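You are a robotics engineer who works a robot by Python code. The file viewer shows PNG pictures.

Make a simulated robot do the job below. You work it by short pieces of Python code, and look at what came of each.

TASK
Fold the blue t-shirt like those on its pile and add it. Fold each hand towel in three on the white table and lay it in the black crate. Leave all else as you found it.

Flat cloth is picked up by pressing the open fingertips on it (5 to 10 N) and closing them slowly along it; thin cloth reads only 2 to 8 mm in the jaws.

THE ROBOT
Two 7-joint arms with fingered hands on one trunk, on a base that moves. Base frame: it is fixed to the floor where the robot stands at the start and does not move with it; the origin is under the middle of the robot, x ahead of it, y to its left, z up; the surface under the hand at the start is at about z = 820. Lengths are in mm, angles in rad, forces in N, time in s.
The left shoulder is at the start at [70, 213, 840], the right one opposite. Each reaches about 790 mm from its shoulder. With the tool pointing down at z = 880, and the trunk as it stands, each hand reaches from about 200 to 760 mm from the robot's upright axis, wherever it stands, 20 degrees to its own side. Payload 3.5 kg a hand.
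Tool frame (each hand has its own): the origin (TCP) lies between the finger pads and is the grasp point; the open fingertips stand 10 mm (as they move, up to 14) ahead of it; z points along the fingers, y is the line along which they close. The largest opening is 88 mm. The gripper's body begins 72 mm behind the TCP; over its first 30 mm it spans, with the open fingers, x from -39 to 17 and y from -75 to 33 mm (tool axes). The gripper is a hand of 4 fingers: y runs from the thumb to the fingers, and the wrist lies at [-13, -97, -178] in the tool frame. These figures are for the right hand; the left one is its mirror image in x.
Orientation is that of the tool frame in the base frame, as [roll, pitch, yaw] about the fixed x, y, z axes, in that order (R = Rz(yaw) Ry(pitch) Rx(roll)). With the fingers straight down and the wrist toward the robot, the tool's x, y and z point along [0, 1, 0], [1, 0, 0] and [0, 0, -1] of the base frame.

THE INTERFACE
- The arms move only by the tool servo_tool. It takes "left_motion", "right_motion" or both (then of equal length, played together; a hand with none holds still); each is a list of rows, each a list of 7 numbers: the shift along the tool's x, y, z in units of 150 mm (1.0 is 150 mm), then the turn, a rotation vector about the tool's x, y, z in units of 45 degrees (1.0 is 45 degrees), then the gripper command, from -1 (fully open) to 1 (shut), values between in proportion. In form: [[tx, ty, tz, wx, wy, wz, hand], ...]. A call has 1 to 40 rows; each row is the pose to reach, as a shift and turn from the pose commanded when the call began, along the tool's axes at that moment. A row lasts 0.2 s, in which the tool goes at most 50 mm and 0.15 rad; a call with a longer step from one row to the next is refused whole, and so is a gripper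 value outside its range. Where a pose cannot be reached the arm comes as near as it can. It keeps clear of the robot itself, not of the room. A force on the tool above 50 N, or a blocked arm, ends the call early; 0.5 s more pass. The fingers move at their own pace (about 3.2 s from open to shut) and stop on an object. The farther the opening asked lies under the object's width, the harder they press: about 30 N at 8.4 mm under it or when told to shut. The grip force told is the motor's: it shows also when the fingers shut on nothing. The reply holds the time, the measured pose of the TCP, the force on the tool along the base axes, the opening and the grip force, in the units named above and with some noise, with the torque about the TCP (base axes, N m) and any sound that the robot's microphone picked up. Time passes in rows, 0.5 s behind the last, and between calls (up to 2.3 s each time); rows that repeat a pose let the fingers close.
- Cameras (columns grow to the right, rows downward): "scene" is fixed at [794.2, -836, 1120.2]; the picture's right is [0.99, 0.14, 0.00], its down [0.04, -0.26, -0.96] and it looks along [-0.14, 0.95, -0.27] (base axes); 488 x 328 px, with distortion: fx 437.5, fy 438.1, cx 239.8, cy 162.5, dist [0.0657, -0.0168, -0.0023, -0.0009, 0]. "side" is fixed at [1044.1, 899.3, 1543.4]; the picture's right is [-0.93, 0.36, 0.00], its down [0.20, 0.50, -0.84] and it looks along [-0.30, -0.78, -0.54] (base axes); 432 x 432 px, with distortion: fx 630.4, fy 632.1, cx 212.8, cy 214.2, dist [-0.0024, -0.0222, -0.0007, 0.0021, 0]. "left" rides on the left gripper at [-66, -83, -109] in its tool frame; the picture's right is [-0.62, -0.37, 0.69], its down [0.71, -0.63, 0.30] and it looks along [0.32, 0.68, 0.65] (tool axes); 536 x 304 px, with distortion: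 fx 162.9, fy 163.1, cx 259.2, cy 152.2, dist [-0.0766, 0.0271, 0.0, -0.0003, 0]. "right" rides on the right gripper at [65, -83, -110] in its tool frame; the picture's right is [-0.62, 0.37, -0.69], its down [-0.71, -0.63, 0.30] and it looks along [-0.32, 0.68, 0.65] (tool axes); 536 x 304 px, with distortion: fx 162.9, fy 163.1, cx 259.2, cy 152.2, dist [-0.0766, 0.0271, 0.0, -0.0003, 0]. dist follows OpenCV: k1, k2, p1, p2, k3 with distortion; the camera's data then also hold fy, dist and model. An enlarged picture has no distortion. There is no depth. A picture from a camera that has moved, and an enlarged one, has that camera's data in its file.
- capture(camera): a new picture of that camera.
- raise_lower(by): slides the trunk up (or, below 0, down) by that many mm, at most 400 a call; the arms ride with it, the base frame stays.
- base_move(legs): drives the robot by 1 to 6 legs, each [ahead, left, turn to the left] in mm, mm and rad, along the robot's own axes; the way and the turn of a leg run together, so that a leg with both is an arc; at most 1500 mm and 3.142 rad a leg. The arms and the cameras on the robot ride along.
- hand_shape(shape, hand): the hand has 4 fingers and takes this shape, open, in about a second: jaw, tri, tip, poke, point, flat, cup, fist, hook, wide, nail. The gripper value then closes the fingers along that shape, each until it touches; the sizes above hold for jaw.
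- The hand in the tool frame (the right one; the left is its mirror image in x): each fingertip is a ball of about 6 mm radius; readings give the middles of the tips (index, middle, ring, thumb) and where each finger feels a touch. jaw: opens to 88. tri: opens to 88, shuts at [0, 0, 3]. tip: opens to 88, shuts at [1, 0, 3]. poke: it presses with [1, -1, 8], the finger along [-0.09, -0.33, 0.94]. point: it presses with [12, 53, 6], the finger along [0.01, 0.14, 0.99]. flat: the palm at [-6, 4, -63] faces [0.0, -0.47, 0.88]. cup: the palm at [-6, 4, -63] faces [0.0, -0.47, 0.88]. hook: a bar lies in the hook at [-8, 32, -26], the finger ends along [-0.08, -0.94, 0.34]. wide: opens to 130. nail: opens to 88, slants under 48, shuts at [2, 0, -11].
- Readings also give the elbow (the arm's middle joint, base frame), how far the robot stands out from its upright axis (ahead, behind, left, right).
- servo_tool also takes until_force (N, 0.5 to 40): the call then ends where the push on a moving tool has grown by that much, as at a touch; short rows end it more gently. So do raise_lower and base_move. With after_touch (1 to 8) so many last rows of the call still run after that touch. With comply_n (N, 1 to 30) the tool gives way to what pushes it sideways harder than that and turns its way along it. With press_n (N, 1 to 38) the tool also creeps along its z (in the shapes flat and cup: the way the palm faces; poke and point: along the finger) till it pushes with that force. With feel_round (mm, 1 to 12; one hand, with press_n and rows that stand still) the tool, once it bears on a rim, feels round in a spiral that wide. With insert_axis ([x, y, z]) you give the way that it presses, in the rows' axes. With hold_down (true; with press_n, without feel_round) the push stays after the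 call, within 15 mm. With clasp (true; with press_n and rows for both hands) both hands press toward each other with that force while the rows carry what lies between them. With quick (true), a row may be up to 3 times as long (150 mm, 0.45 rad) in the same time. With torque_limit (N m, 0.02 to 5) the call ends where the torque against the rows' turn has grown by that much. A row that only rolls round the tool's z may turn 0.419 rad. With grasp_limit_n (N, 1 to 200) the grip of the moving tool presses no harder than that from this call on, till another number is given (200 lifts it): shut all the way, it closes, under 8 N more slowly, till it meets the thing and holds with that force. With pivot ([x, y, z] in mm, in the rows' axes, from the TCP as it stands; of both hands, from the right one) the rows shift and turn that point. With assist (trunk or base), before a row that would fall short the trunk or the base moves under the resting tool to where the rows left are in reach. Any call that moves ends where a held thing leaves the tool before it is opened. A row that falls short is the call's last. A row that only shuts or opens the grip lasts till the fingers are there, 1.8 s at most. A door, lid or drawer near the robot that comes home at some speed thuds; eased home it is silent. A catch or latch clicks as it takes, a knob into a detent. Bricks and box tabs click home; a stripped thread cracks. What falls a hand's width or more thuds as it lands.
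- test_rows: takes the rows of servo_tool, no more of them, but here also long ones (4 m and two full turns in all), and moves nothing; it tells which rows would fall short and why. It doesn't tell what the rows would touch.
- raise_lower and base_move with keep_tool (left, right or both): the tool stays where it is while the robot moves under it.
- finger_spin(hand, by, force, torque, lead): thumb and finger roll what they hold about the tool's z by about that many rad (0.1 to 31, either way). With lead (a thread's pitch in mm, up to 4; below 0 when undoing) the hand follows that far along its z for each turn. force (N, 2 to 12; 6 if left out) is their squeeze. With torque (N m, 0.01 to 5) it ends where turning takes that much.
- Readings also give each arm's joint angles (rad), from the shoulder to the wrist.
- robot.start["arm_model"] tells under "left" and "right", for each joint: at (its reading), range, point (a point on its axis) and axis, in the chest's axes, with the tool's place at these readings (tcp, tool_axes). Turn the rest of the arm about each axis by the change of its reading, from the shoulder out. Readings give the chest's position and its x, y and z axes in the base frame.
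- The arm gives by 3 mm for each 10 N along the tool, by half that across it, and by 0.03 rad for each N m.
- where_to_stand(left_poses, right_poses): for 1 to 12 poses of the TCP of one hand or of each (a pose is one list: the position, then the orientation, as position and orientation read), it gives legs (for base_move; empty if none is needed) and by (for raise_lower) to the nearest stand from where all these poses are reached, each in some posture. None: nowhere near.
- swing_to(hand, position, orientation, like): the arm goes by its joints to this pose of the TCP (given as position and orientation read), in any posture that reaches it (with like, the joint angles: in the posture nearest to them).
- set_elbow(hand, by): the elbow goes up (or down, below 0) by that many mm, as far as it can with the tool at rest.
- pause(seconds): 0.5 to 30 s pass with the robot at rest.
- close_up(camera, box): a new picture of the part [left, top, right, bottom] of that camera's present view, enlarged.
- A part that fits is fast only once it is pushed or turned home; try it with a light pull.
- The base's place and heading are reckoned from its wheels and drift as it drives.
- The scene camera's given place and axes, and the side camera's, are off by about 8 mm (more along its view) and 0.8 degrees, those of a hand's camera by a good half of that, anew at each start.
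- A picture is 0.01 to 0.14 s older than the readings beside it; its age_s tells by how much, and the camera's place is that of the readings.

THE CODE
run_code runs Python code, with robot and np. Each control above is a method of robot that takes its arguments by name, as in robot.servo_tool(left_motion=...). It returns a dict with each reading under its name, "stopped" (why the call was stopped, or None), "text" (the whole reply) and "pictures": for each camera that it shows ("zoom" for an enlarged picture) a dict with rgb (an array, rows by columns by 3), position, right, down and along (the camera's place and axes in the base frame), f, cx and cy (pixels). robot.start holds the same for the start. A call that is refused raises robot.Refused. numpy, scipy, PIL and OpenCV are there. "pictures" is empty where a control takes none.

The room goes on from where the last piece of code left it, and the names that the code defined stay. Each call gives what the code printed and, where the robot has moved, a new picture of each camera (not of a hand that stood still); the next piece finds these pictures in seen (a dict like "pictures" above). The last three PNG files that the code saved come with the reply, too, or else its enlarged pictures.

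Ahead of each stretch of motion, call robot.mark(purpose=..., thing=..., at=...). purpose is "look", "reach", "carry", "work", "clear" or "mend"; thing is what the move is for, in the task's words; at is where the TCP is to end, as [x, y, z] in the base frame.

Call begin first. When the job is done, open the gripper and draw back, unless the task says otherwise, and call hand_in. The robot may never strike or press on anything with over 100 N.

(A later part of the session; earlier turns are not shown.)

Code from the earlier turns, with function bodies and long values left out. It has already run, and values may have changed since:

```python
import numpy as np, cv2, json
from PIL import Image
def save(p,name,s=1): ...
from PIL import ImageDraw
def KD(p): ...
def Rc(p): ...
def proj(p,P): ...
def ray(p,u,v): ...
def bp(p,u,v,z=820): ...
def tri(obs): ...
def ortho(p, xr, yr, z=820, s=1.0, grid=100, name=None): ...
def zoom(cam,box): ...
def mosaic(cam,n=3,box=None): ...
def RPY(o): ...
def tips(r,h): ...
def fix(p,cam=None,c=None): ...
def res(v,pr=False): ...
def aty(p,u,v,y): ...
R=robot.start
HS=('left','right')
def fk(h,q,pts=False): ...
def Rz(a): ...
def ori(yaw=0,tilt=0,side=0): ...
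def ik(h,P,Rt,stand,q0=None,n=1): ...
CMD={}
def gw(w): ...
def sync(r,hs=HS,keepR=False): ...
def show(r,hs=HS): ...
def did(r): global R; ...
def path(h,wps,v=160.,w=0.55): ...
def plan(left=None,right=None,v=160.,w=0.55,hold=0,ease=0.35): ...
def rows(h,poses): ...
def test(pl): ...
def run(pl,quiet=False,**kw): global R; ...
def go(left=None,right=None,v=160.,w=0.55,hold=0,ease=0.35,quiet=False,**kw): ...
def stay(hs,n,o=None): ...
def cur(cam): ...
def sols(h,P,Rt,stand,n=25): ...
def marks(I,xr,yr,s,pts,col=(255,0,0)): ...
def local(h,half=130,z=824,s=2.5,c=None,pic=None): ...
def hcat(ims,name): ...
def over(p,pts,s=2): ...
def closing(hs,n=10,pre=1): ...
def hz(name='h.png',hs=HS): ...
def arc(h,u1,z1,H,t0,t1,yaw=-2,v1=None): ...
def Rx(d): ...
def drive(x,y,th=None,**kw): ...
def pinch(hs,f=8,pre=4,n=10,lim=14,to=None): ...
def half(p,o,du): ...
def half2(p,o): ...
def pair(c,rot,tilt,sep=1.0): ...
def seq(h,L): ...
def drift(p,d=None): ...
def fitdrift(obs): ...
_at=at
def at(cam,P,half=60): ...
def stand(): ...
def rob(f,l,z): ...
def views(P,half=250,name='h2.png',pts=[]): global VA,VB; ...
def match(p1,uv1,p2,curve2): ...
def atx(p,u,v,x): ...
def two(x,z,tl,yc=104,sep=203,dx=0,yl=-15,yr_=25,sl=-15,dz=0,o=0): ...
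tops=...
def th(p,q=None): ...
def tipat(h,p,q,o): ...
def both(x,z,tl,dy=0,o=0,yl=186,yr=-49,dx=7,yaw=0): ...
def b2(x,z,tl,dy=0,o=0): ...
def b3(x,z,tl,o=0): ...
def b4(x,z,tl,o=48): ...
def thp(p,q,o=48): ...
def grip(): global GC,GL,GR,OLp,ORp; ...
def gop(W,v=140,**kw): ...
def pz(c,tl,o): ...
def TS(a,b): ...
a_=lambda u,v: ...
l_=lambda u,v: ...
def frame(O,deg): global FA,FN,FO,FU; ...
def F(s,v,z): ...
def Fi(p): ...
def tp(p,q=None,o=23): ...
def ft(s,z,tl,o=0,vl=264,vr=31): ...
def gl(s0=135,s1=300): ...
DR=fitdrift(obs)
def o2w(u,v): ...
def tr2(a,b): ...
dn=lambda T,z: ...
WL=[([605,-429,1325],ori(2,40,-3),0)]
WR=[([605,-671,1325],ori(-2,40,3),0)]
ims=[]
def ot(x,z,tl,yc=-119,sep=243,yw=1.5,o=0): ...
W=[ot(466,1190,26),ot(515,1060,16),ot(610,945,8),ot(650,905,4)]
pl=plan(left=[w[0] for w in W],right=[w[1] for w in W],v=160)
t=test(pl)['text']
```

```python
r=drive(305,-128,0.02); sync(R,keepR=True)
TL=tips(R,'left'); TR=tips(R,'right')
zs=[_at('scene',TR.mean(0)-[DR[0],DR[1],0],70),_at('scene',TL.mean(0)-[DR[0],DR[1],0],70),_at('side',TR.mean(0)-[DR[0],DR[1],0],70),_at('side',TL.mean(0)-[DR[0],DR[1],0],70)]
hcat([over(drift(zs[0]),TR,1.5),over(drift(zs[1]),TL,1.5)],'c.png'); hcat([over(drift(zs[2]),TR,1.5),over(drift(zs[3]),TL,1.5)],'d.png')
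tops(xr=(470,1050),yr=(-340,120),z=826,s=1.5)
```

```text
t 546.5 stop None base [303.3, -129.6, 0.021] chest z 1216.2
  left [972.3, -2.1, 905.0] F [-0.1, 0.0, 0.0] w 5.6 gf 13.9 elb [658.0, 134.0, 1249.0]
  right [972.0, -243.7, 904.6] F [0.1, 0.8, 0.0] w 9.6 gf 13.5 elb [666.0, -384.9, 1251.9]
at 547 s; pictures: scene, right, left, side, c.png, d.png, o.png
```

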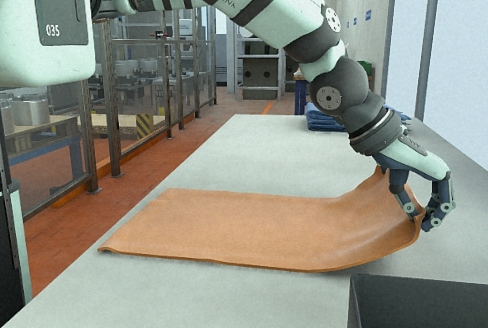

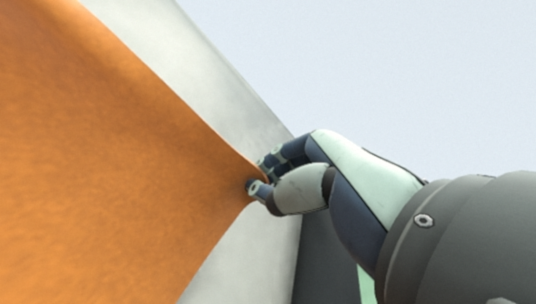

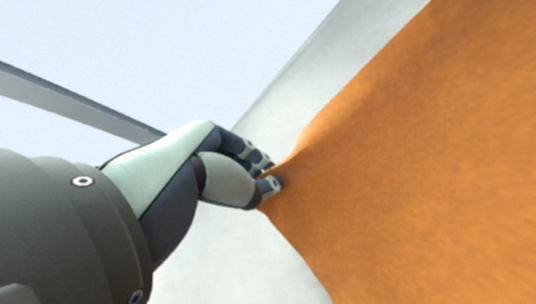

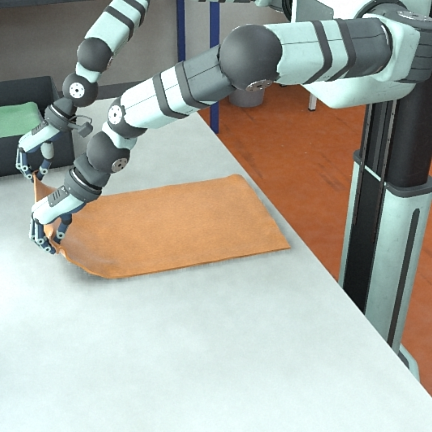

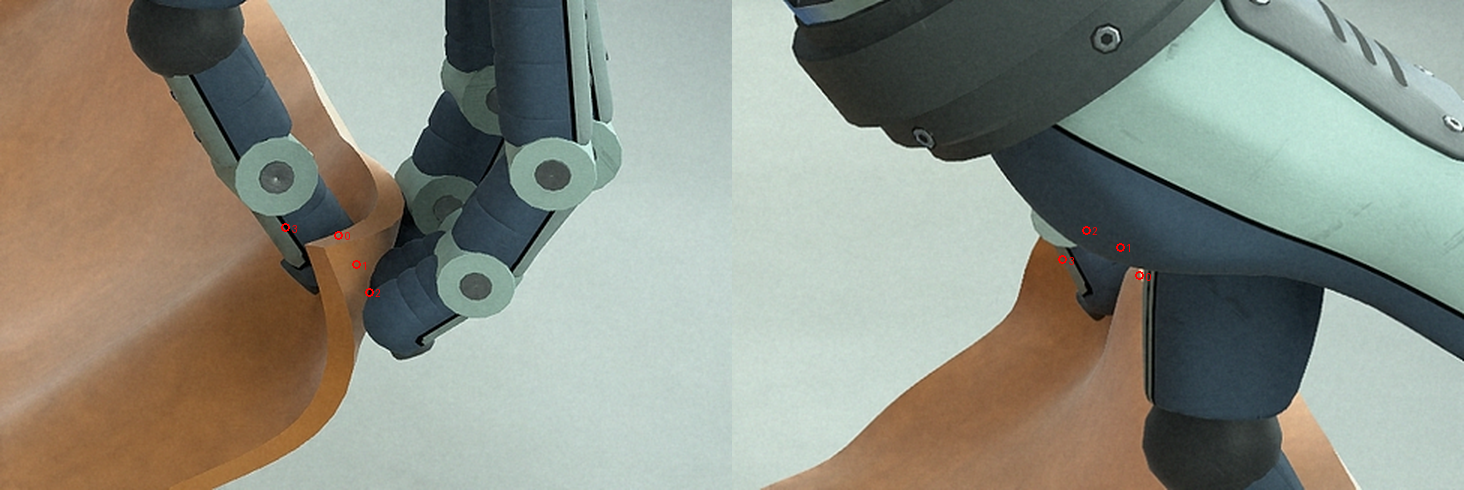

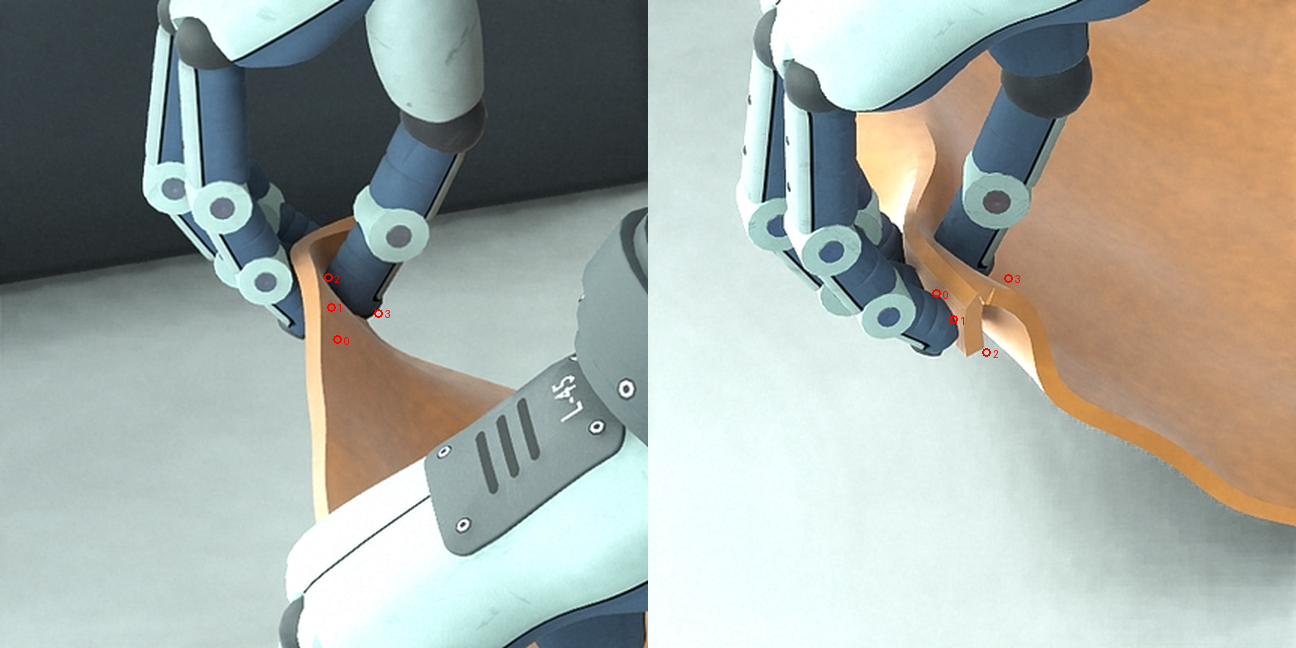

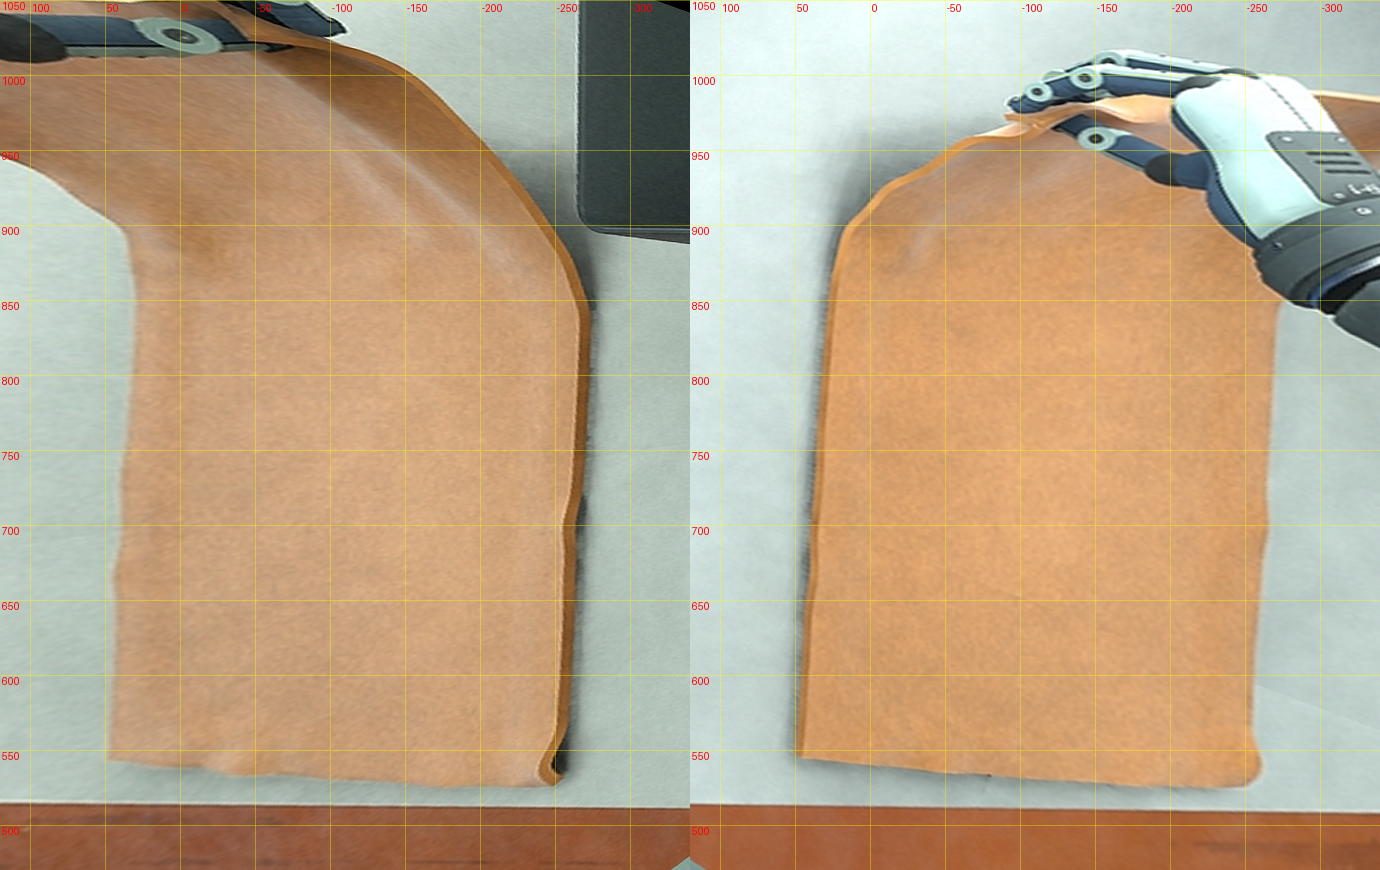

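```python
obs=[(zs[0],398/1.5,322/1.5,TR[2]),(zs[1],372/1.5,293/1.5,TL[3]),(zs[2],352/1.5,293/1.5,TR[3]),(zs[3],285/1.5,333/1.5,TL[2])]
DR=fitdrift(obs)
tops(xr=(470,1050),yr=(-340,120),z=826,s=1.5)
a=at('scene',(530,-255,826),40); over(a,[],2).save('c.png')
# the left edge seen by the side camera, the right edge by the scene camera, as vertical cuts
pS=drift(fix(mosaic('scene',2,[280,170,470,290]),'scene')); pD=drift(fix(mosaic('side',2,[10,180,150,300]),'side'))
def cut(p,y,xr,zr,s=3):
    X,Z=np.meshgrid(np.arange(xr[0],xr[1],1/s),np.arange(zr[1],zr[0],-1/s))
    uv=proj(p,np.c_[X.ravel(),np.full(X.size,y),Z.ravel()]).astype(np.float32)
    im=cv2.remap(p['rgb'].astype(np.uint8),uv[:,0].reshape(X.shape),uv[:,1].reshape(X.shape),cv2.INTER_CUBIC)
    I=Image.fromarray(im); d=ImageDraw.Draw(I)
    for x in range(int(np.ceil(xr[0]/20)*20),int(xr[1]),20): d.line([((x-xr[0])*s,0),((x-xr[0])*s,I.height)],fill=(0,0,255)); d.text(((x-xr[0])*s+2,2),str(x),fill=(255,0,0))
    for z in range(int(np.ceil(zr[0]/20)*20),int(zr[1]),20): d.line([(0,(zr[1]-z)*s),(I.width,(zr[1]-z)*s)],fill=(0,0,255)); d.text((2,(zr[1]-z)*s),str(z),fill=(255,0,0))
    return I
hcat([cut(pS,-272,(820,1020),(810,940),3.5),cut(pD,20,(820,1020),(810,940),3.5)],'d.png')
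```

```text
drift [ 0.956 31.719  0.038] res 3.4
at 547 s; pictures: o.png, c.png, d.png
```

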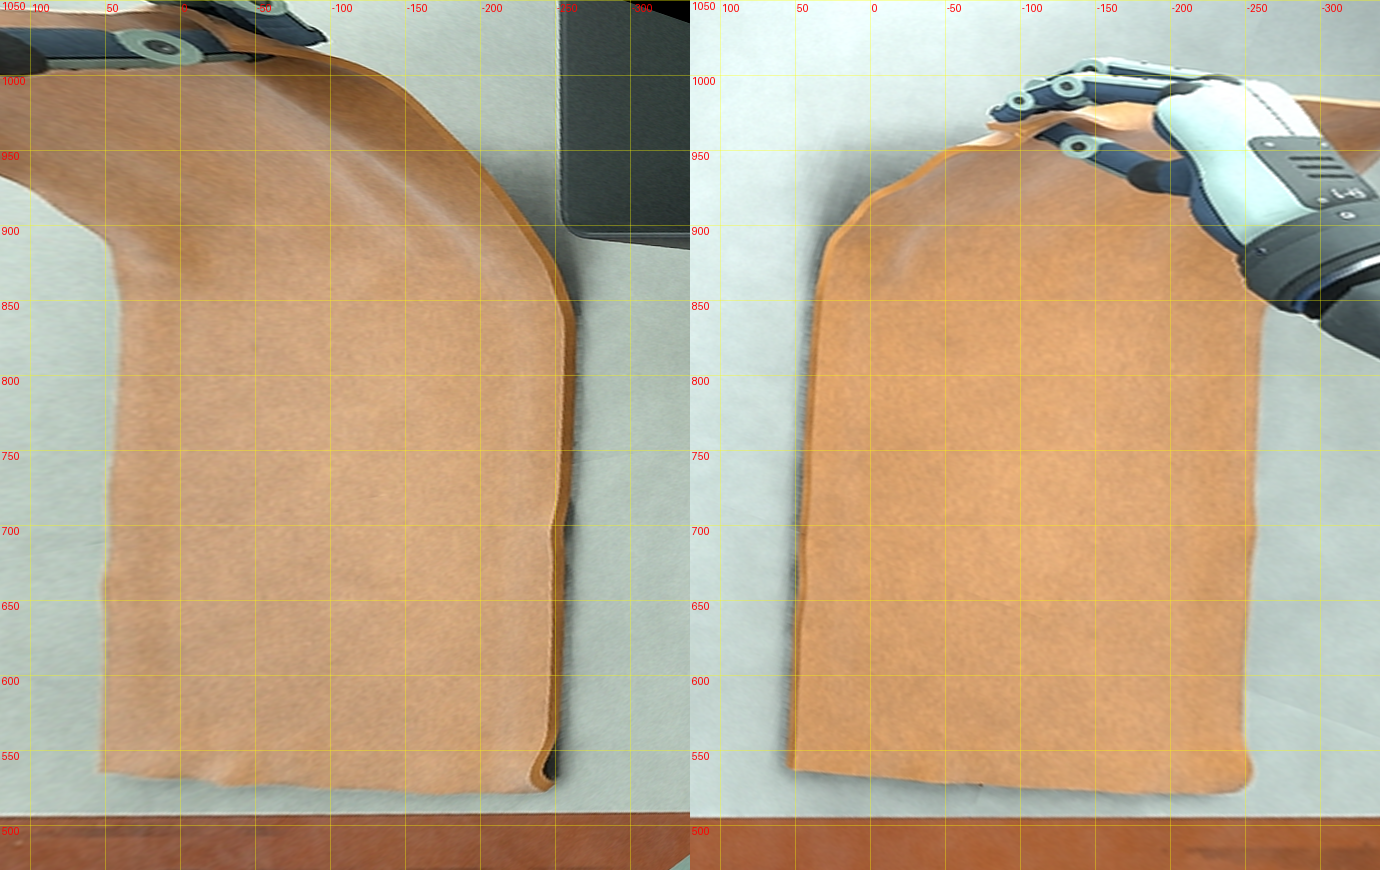

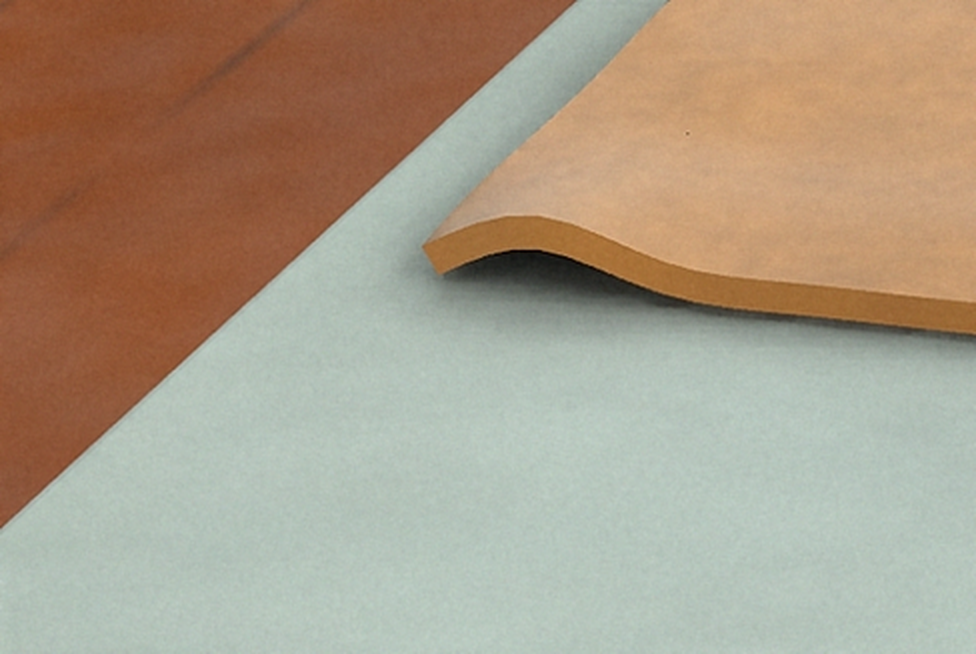

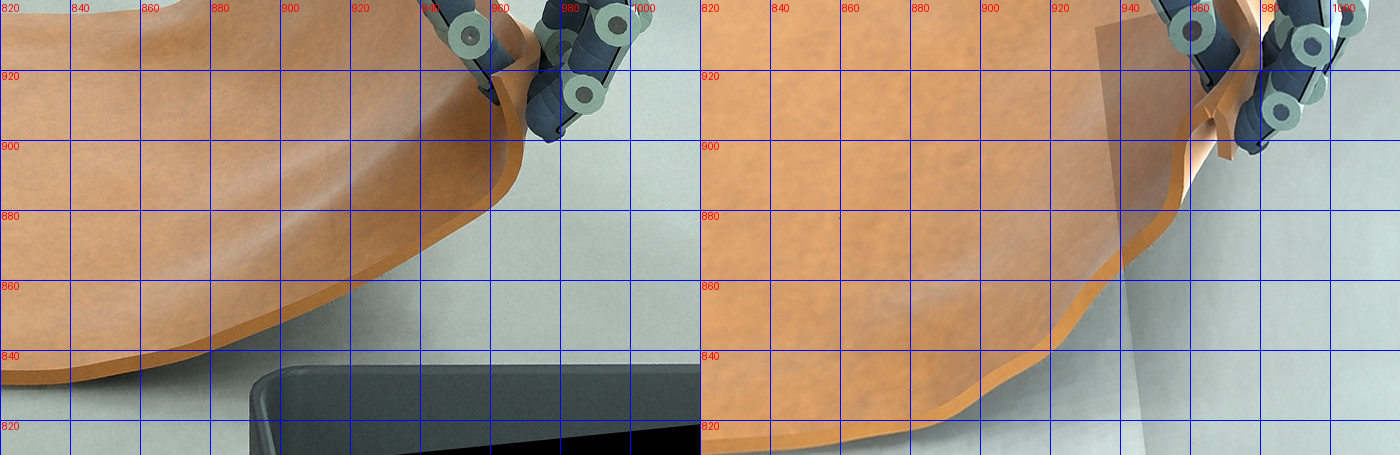

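```python
frame((553.5,-250),-3.2); print(Fi(CMD['left'][0]),Fi(CMD['right'][0]))
def ft(s,z,tl,o=0,vl=271.5,vr=29.5,yw=1.5): return (F(s,vl,z),ori(FA+yw,tl,-3),o),(F(s,vr,z),ori(FA-yw,tl,3),o)
D=112
W1=[ft(440,900,14),ft(446,903,17),ft(415,928,20),ft(352,938,27)]
for tl in (52,45):
    W=W1+[ft(226+D,912,tl-8),ft(208+D,886,tl),ft(190+D,868,tl),ft(130+D,868,tl-10,26)]
    pl=plan(left=[w[0] for w in W],right=[w[1] for w in W],v=110); t=test(pl)['text']; print(tl,len(pl['left']),t[:300],'\n')
```

```text
[404.3 270.9 905. ] [417.5  29.7 904.6]
16 rows: every row is in reach
left fingertips at the last pose, as now bent (base frame): [[820.0, 2.0, 872.0], [818.0, 17.0, 872.0], [815.0, 31.0, 869.0], [807.0, 6.0, 864.0]]
right fingertips at the last pose, as now bent (base frame): [[804.0, -229.0, 873.0], [802.0, -244.0, 873.0], [800.0, -257.0, 872.0], [794.0, -233.0, 868.0]]
52 16 every row is in reach
left fingertips at the last pose, as now bent (base frame): [[820.0, 2.0, 872.0], [818.0, 17.0, 872.0], [815.0, 31.0, 869.0], [807.0, 6.0, 864.0]]
right fingertips at the last pose, as now bent (base frame): [[804.0, -229.0, 873.0], [802.0, -244.0, 873.0], [800.0, -257.0, 872.0 

15 rows: every row is in reach
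left fingertips at the last pose, as now bent (base frame): [[821.0, 2.0, 871.0], [819.0, 17.0, 871.0], [816.0, 31.0, 869.0], [807.0, 6.0, 865.0]]
right fingertips at the last pose, as now bent (base frame): [[805.0, -229.0, 872.0], [803.0, -244.0, 872.0], [801.0, -257.0, 871.0], [794.0, -233.0, 868.0]]
45 15 every row is in reach
left fingertips at the last pose, as now bent (base frame): [[821.0, 2.0, 871.0], [819.0, 17.0, 871.0], [816.0, 31.0, 869.0], [807.0, 6.0, 865.0]]
right fingertips at the last pose, as now bent (base frame): [[805.0, -229.0, 872.0], [803.0, -244.0, 872.0], [801.0, -257.0, 871.0
at 547 s; pictures: scene, side
```

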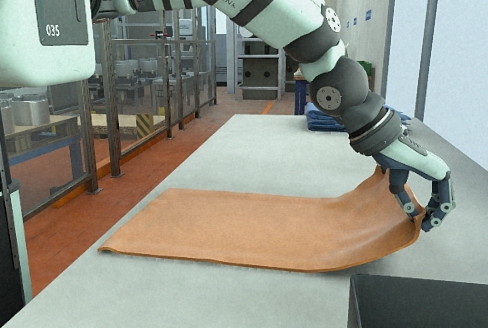

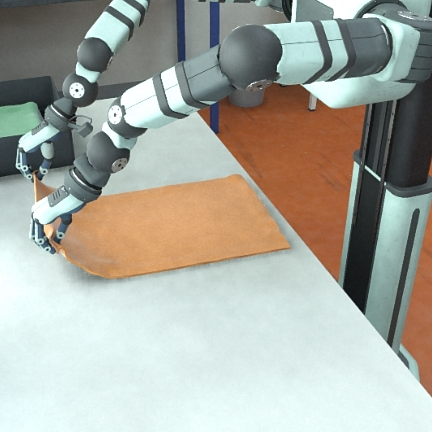

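```python
def ft(s,z,tl,ds=0,o=0,vl=271.5,vr=29.5,yw=1.5): return (F(s+ds,vl,z),ori(FA+yw,tl,-3),o),(F(s,vr,z),ori(FA-yw,tl,3),o)
robot.mark(purpose='work',thing='orange hand towel',at=[float(x) for x in F(210,29.5,886)])
W=[ft(450,903,15,-13)]
pl=plan(left=[w[0] for w in W],right=[w[1] for w in W],v=70)
W=[ft(450,903,15,-13),ft(420,927,20,-11),ft(352,938,27,-4)]
pl=plan(left=[w[0] for w in W],right=[w[1] for w in W],v=100); t=test(pl)['text']; print(t[:100])
if 'every row' in t:
    run(pl,quiet=True)
    b=R['robot x, y, heading']; r=drive(b[0]-D*FU[0],b[1]-D*FU[1])
    W=[ft(226,912,42,4),ft(215,890,50,6)]
    run(plan(left=[w[0] for w in W],right=[w[1] for w in W],v=90))
def gl(s0,s1,sc=250):
    a=at('scene',F(sc,20,860),130); b=at('side',F(sc,260,860),130)
    hcat([over(a,[F(s,0,826) for s in (s0,s1)],1.6),over(b,[F(s,300,826) for s in (s0,s1)],1.3)],'c.png')
gl(165,322); tops(xr=(470,1000),yr=(-340,120),z=826,s=1.5)
```

```text
8 rows: every row is in reach
left fingertips at the last pose, as now bent (base frame): [[927.0, -3.0, 940.0], [925.0, 11.0, 940.0], [921.0, 25.0, 938.0], [912.0, 0.0, 935.0]]
right fingertips at the last pose, as now bent (base frame): [[915.0, -236.0, 941.0], [913.0, -251.0, 941.0], [911.0, -264.0, 940.0], [904.0, -239.0, 938.0]]
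every row is in reach
left fingertips at the last pose, as now bent (base frame): [[927.0, -3.0, 940
t 550.5 stop None base [187.9, -123.4, 0.021] chest z 1215.7
  left [805.6, 10.2, 937.5] F [0.1, 0.0, 0.1] w 5.8 gf 13.9 elb [527.9, 196.8, 1276.0]
  right [797.3, -232.4, 937.6] F [0.1, 1.1, -0.8] w 9.5 gf 14.6 elb [545.9, -404.0, 1273.9]
t 551.7 stop None base [188.0, -123.3, 0.021] chest z 1215.8
  left [788.9, 8.5, 890.9] F [-0.3, -0.3, -0.1] w 5.8 gf 14.1 elb [554.0, 85.1, 1213.0]
  right [769.2, -232.7, 891.2] F [0.4, 1.4, -1.2] w 9.5 gf 14.1 elb [560.1, -353.2, 1200.1]
   left joints allow a turn about the tool's z of: [0.524, -2.967] | right joints allow a turn about the tool's z of: [3.316, -0.524]
at 552 s; pictures: scene, right, left, side, c.png, o.png
```

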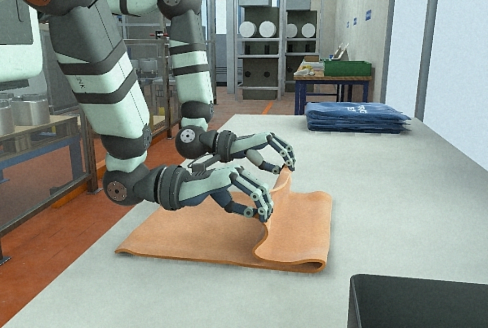

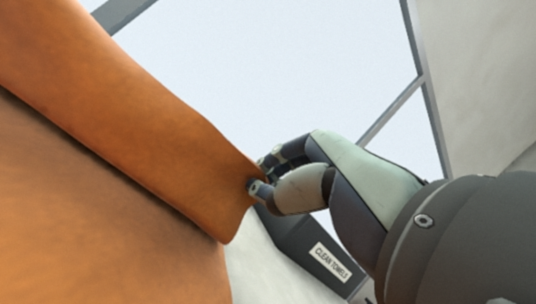

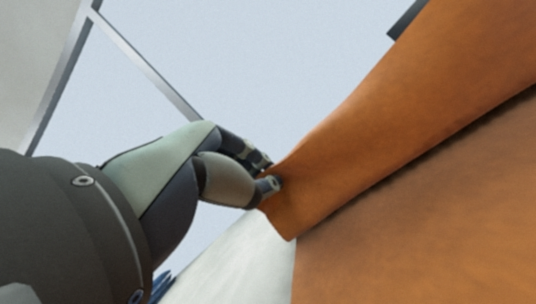

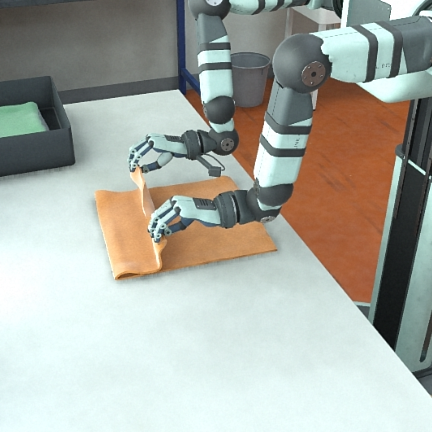

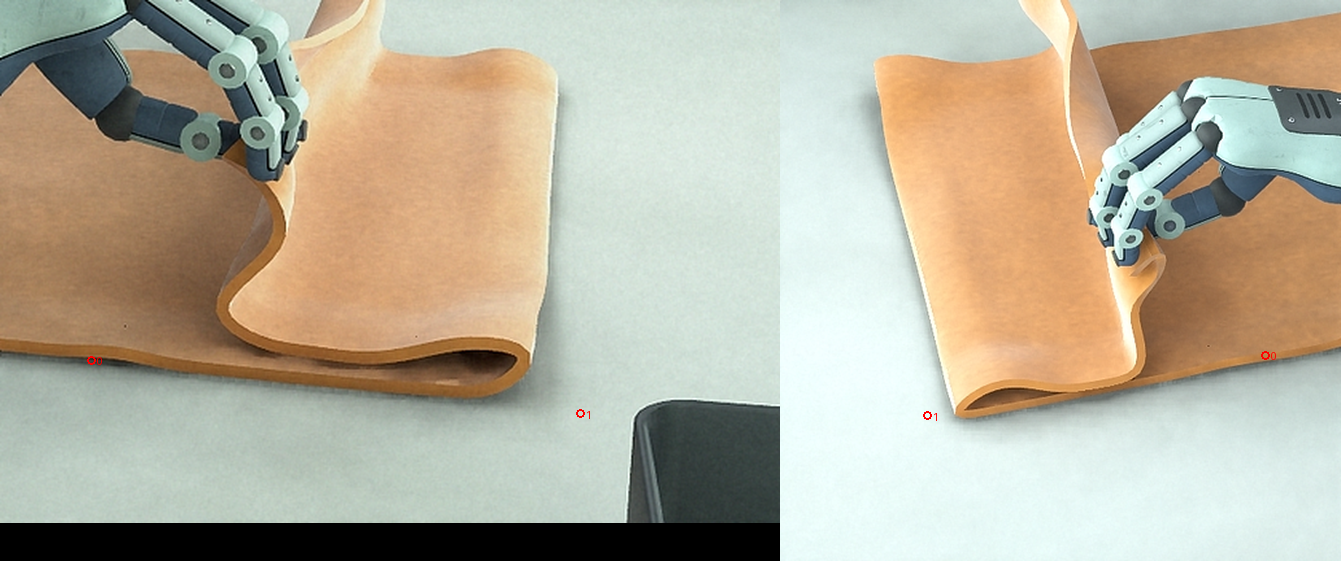

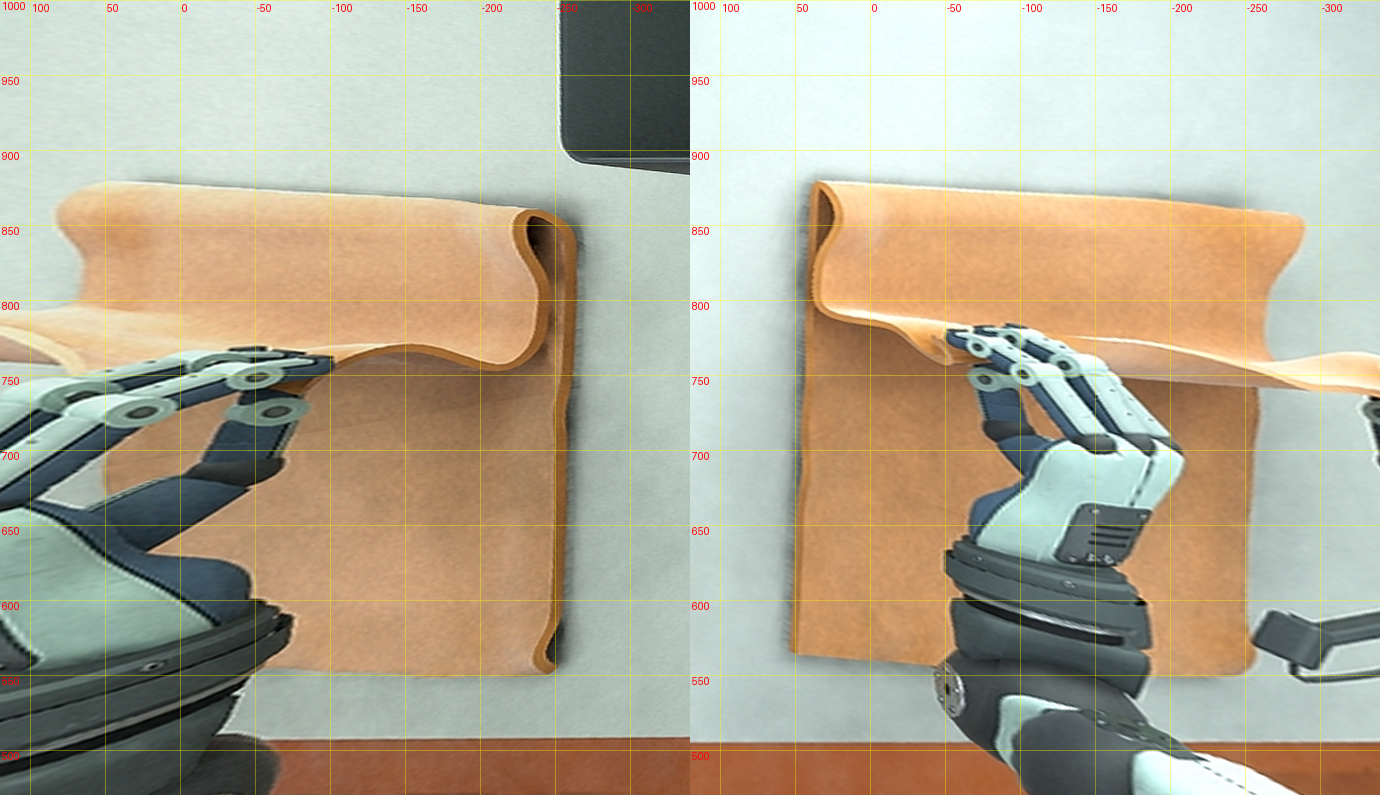

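```python
frame((548.5,-250),-3.2)
print(Fi(CMD['left'][0]),Fi(CMD['right'][0]))
robot.mark(purpose='mend',thing='orange hand towel',at=[float(x) for x in F(240,29.5,895)])
W=[ft(255,938,42,4),ft(312,948,34,0),ft(338,925,30,-3),ft(300,918,36,0),ft(264,912,42,4),ft(238,892,48,6)]
pl=plan(left=[w[0] for w in W],right=[w[1] for w in W],v=85); t=test(pl)['text']; print(t[:200])
if 'every row' in t: run(pl)
gl(169,330); tops(xr=(470,1000),yr=(-340,120),z=826,s=1.5)
```

```text
[226.  271.8 890. ] [220.   29.8 890. ]
16 rows: every row is in reach
left fingertips at the last pose, as now bent (base frame): [[816.0, 2.0, 898.0], [814.0, 16.0, 897.0], [812.0, 30.0, 894.0], [805.0, 6.0, 889.0]]
right fingertips at the last pose, as now bent (base frame): [[794.0, -229.0, 898.0], [793.0, -244.0, 898.0], [790.0, -257.0, 897.0], [785.0, -233.0, 893.0]]
every row is in reach
left fingertips at the last pose, as now bent (base frame): [[816.0, 2.0, 898.0], [814.0, 16.0, 897.0], [812.0, 30.0, 894.0], [805.0, 6.0, 889.0]]
right fingertips at the last po
t 556.0 stop None base [188.0, -123.3, 0.021] chest z 1216.2
  left [806.8, 7.2, 892.7] F [0.0, -0.2, -0.2] w 5.8 gf 13.7 elb [553.0, 106.9, 1213.0]
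  right [786.7, -233.4, 892.6] F [0.0, 1.5, -1.3] w 9.5 gf 13.8 elb [560.0, -349.8, 1210.2]
   left joints allow a turn about the tool's z of: [1.047, -2.793] | right joints allow a turn about the tool's z of: [2.967, -0.524]
at 556 s; pictures: scene, right, left, side, c.png, o.png
```

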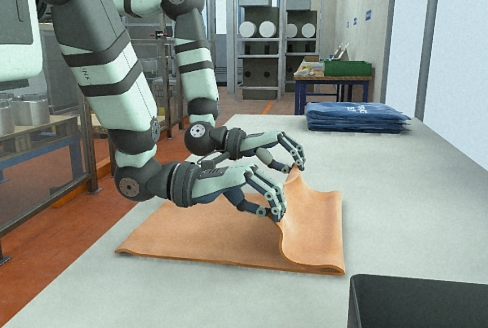

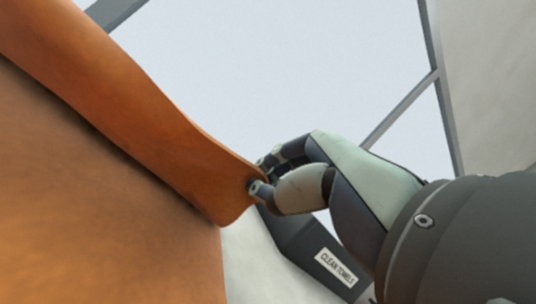

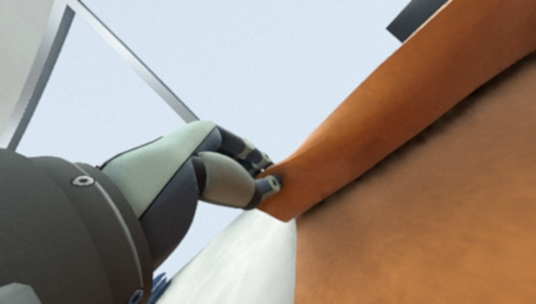

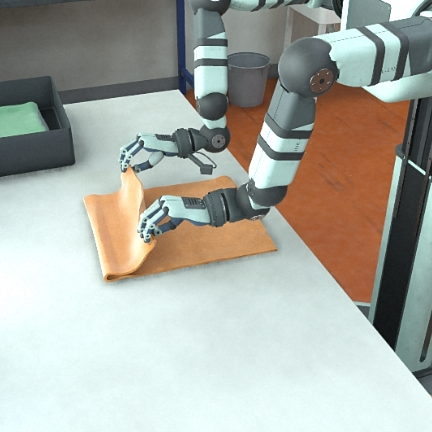

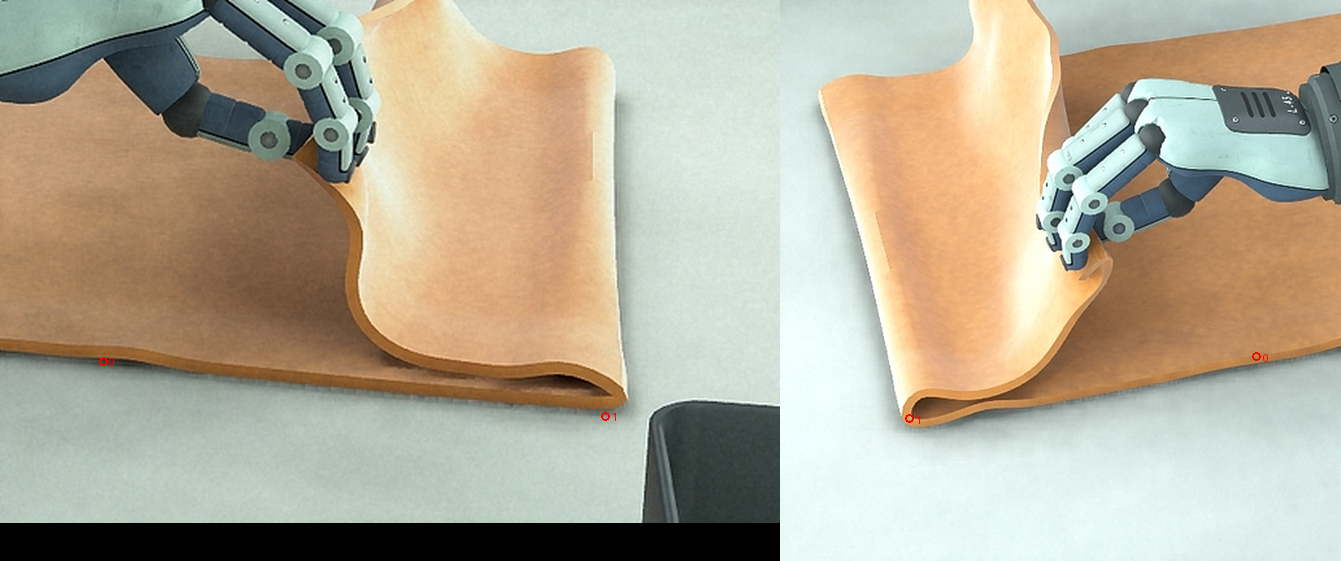

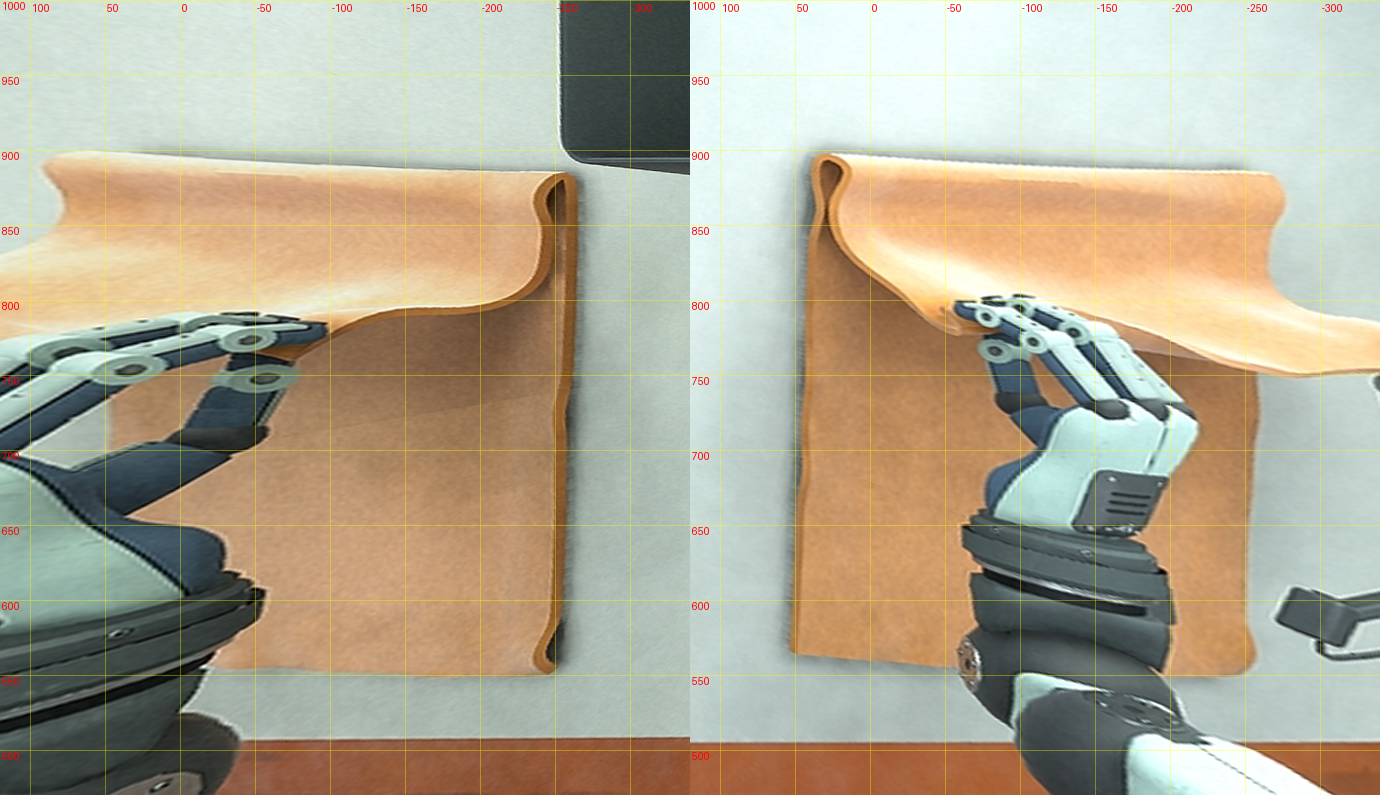

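```python
robot.mark(purpose='work',thing='orange hand towel',at=[float(x) for x in F(200,29.5,864)])
W=[ft(214,873,51,8),ft(200,864,52,10)]
pl=plan(left=[w[0] for w in W],right=[w[1] for w in W],v=55); t=test(pl)['text']; print(t[:200])
if 'every row' in t: run(pl)
gl(169,330)
```

```text
5 rows: every row is in reach
left fingertips at the last pose, as now bent (base frame): [[782.0, 4.0, 871.0], [780.0, 18.0, 870.0], [778.0, 32.0, 867.0], [771.0, 7.0, 861.0]]
right fingertips at the last pose, as now bent (base frame): [[756.0, -227.0, 871.0], [755.0, -242.0, 870.0], [752.0, -255.0, 869.0], [747.0, -231.0, 865.0]]
every row is in reach
left fingertips at the last pose, as now bent (base frame): [[782.0, 4.0, 871.0], [780.0, 18.0, 870.0], [778.0, 32.0, 867.0], [771.0, 7.0, 861.0]]
right fingertips at the last po
t 557.4 stop None base [188.0, -123.3, 0.021] chest z 1216.2
  left [773.3, 9.2, 864.7] F [0.4, -0.4, -0.1] w 5.8 gf 14.1 elb [550.9, 69.9, 1181.2]
  right [749.3, -231.5, 864.6] F [0.3, 1.5, -1.3] w 7.4 gf 13.4 elb [557.0, -342.1, 1172.1]
   left joints allow a turn about the tool's z of: [0.524, -2.967] | right joints allow a turn about the tool's z of: [3.142, -0.698]
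at 557 s; pictures: scene, right, left, side, c.png
```

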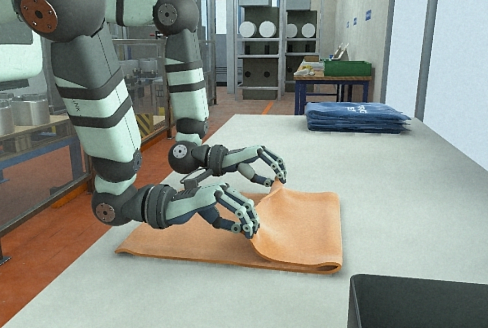

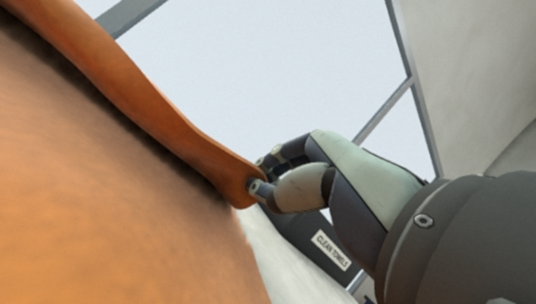

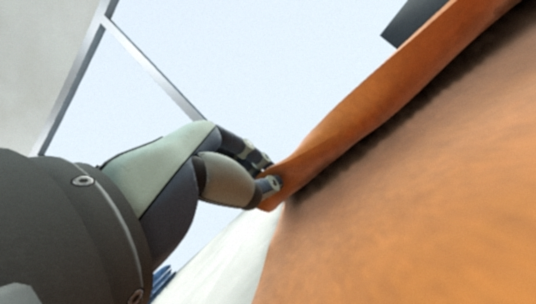

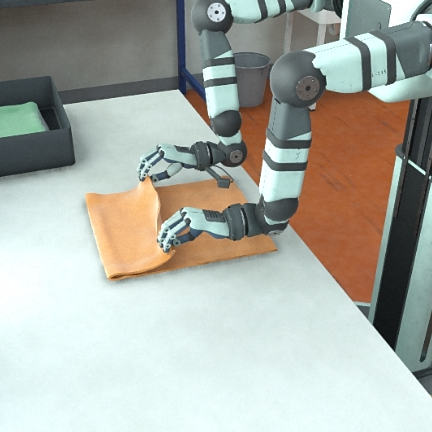

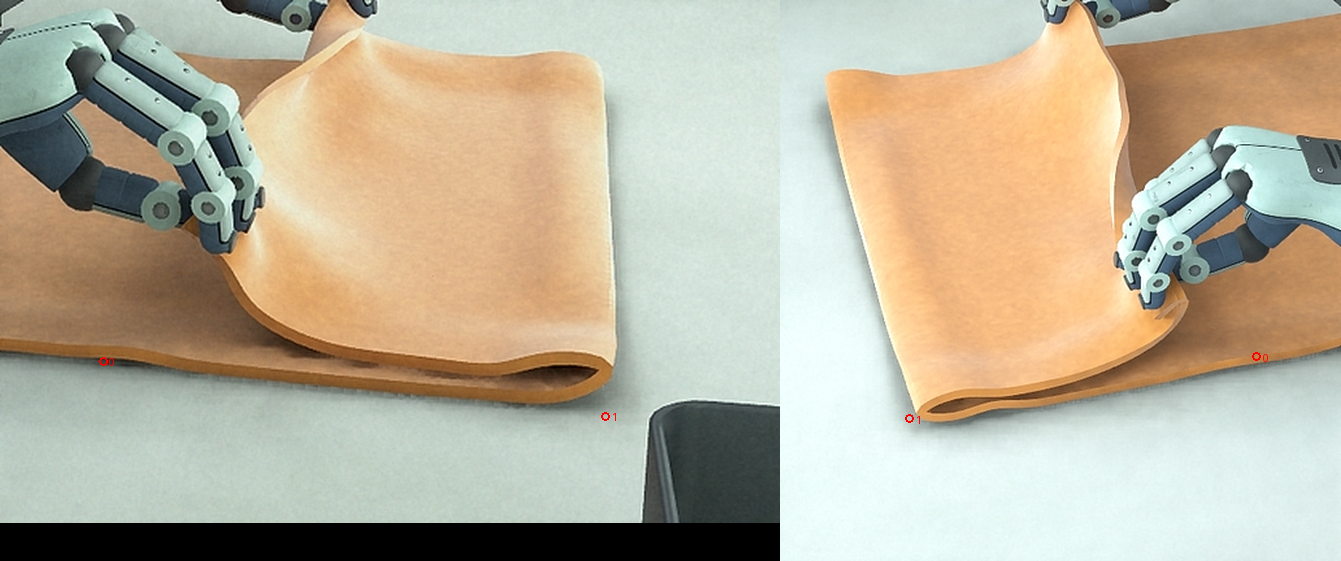

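```python
robot.mark(purpose='clear',thing='orange hand towel',at=[float(x) for x in F(150,30,872)])
S={}
for h in HS:
    p,q=CMD[h]; L=[]; s0=Fi(p)[0]; v=271.5 if h=='left' else 29.5; sd=-3 if h=='left' else 3
    for i,o in enumerate([11,16,21,26,30]):
        L.append((p+q[:,1]*(o-6)/2*0.85-FU*2*(i+1),q,o))
    for ds,z,tl in [(-12,872,51),(-22,871,49),(-34,870,46),(-48,870,42),(-62,872,37)]:
        L.append((F(s0+ds,v,z),ori(FA,tl,sd),32))
    S[h]=seq(h,L)
t=test(S)['text']; print(t[:100])
if 'every row' in t:
    run(S,quiet=True)
    robot.mark(purpose='reach',thing='orange hand towel',at=[float(x) for x in F(16,31,835)])
    W=[ft(80,880,18,0,36,269,31,0),ft(16,868,0,0,36,269,31,0)]
    pl=plan(left=[w[0] for w in W],right=[w[1] for w in W],v=130); t=test(pl)['text']; print(t[:300])
    if 'every row' in t: run(pl)
gl(169,330,230); tops(xr=(470,1000),yr=(-340,120),z=826,s=1.5)
hcat([local('left',half=90,z=825,s=3.5),local('right',half=90,z=825,s=3.5)],'d.png')
```

```text
10 rows: every row is in reach
left fingertips at the last pose, as now bent (base frame): [[721.0, 7.0, 876.0], [719.0, 21.0, 876.0], [716.0, 35.0, 874.0], [708.0, 11.0, 870.0]]
right fingertips at the last pose, as now bent (base frame): [[696.0, -223.0, 876.0], [695.0, -238.0, 876.0], [691.0, -251.0, 875.0], [686.0, -226.0, 872.0]]
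every row is in reach
left fingertips at the last pose, as now bent (base frame): [[721.0, 7.0, 876.
6 rows: every row is in reach
left fingertips at the last pose, as now bent (base frame): [[600.0, 11.0, 866.0], [601.0, 25.0, 865.0], [602.0, 39.0, 868.0], [556.0, 19.0, 866.0]]
right fingertips at the last pose, as now bent (base frame): [[587.0, -216.0, 865.0], [586.0, -230.0, 865.0], [586.0, -244.0, 867.0], [542.0, -218.0, 866.0]]
every row is in reach
left fingertips at the last pose, as now bent (base frame): [[600.0, 11.0, 866.0], [601.0, 25.0, 865.0], [602.0, 39.0, 868.0], [556.0, 19.0, 866.0]]
right fingertips at the last pose, as now bent (base frame): [[587.0, -216.0, 865.0], [586.0, -230.0, 865.0], [586.0, -244.0, 867
t 562.5 stop None base [188.0, -123.4, 0.021] chest z 1215.4
  left [578.1, 18.7, 869.1] F [0.2, -0.2, -0.1] w 35.5 gf 0.0 elb [496.0, 264.9, 1196.1]
  right [564.3, -219.8, 869.2] F [0.1, 0.6, 0.2] w 34.1 gf 0.1 elb [361.9, -506.0, 994.0]
   left joints allow a turn about the tool's z of: [0.0, 0.0] | right joints allow a turn about the tool's z of: [0.524, 0.0]
at 562 s; pictures: scene, right, left, side, c.png, o.png, d.png
```

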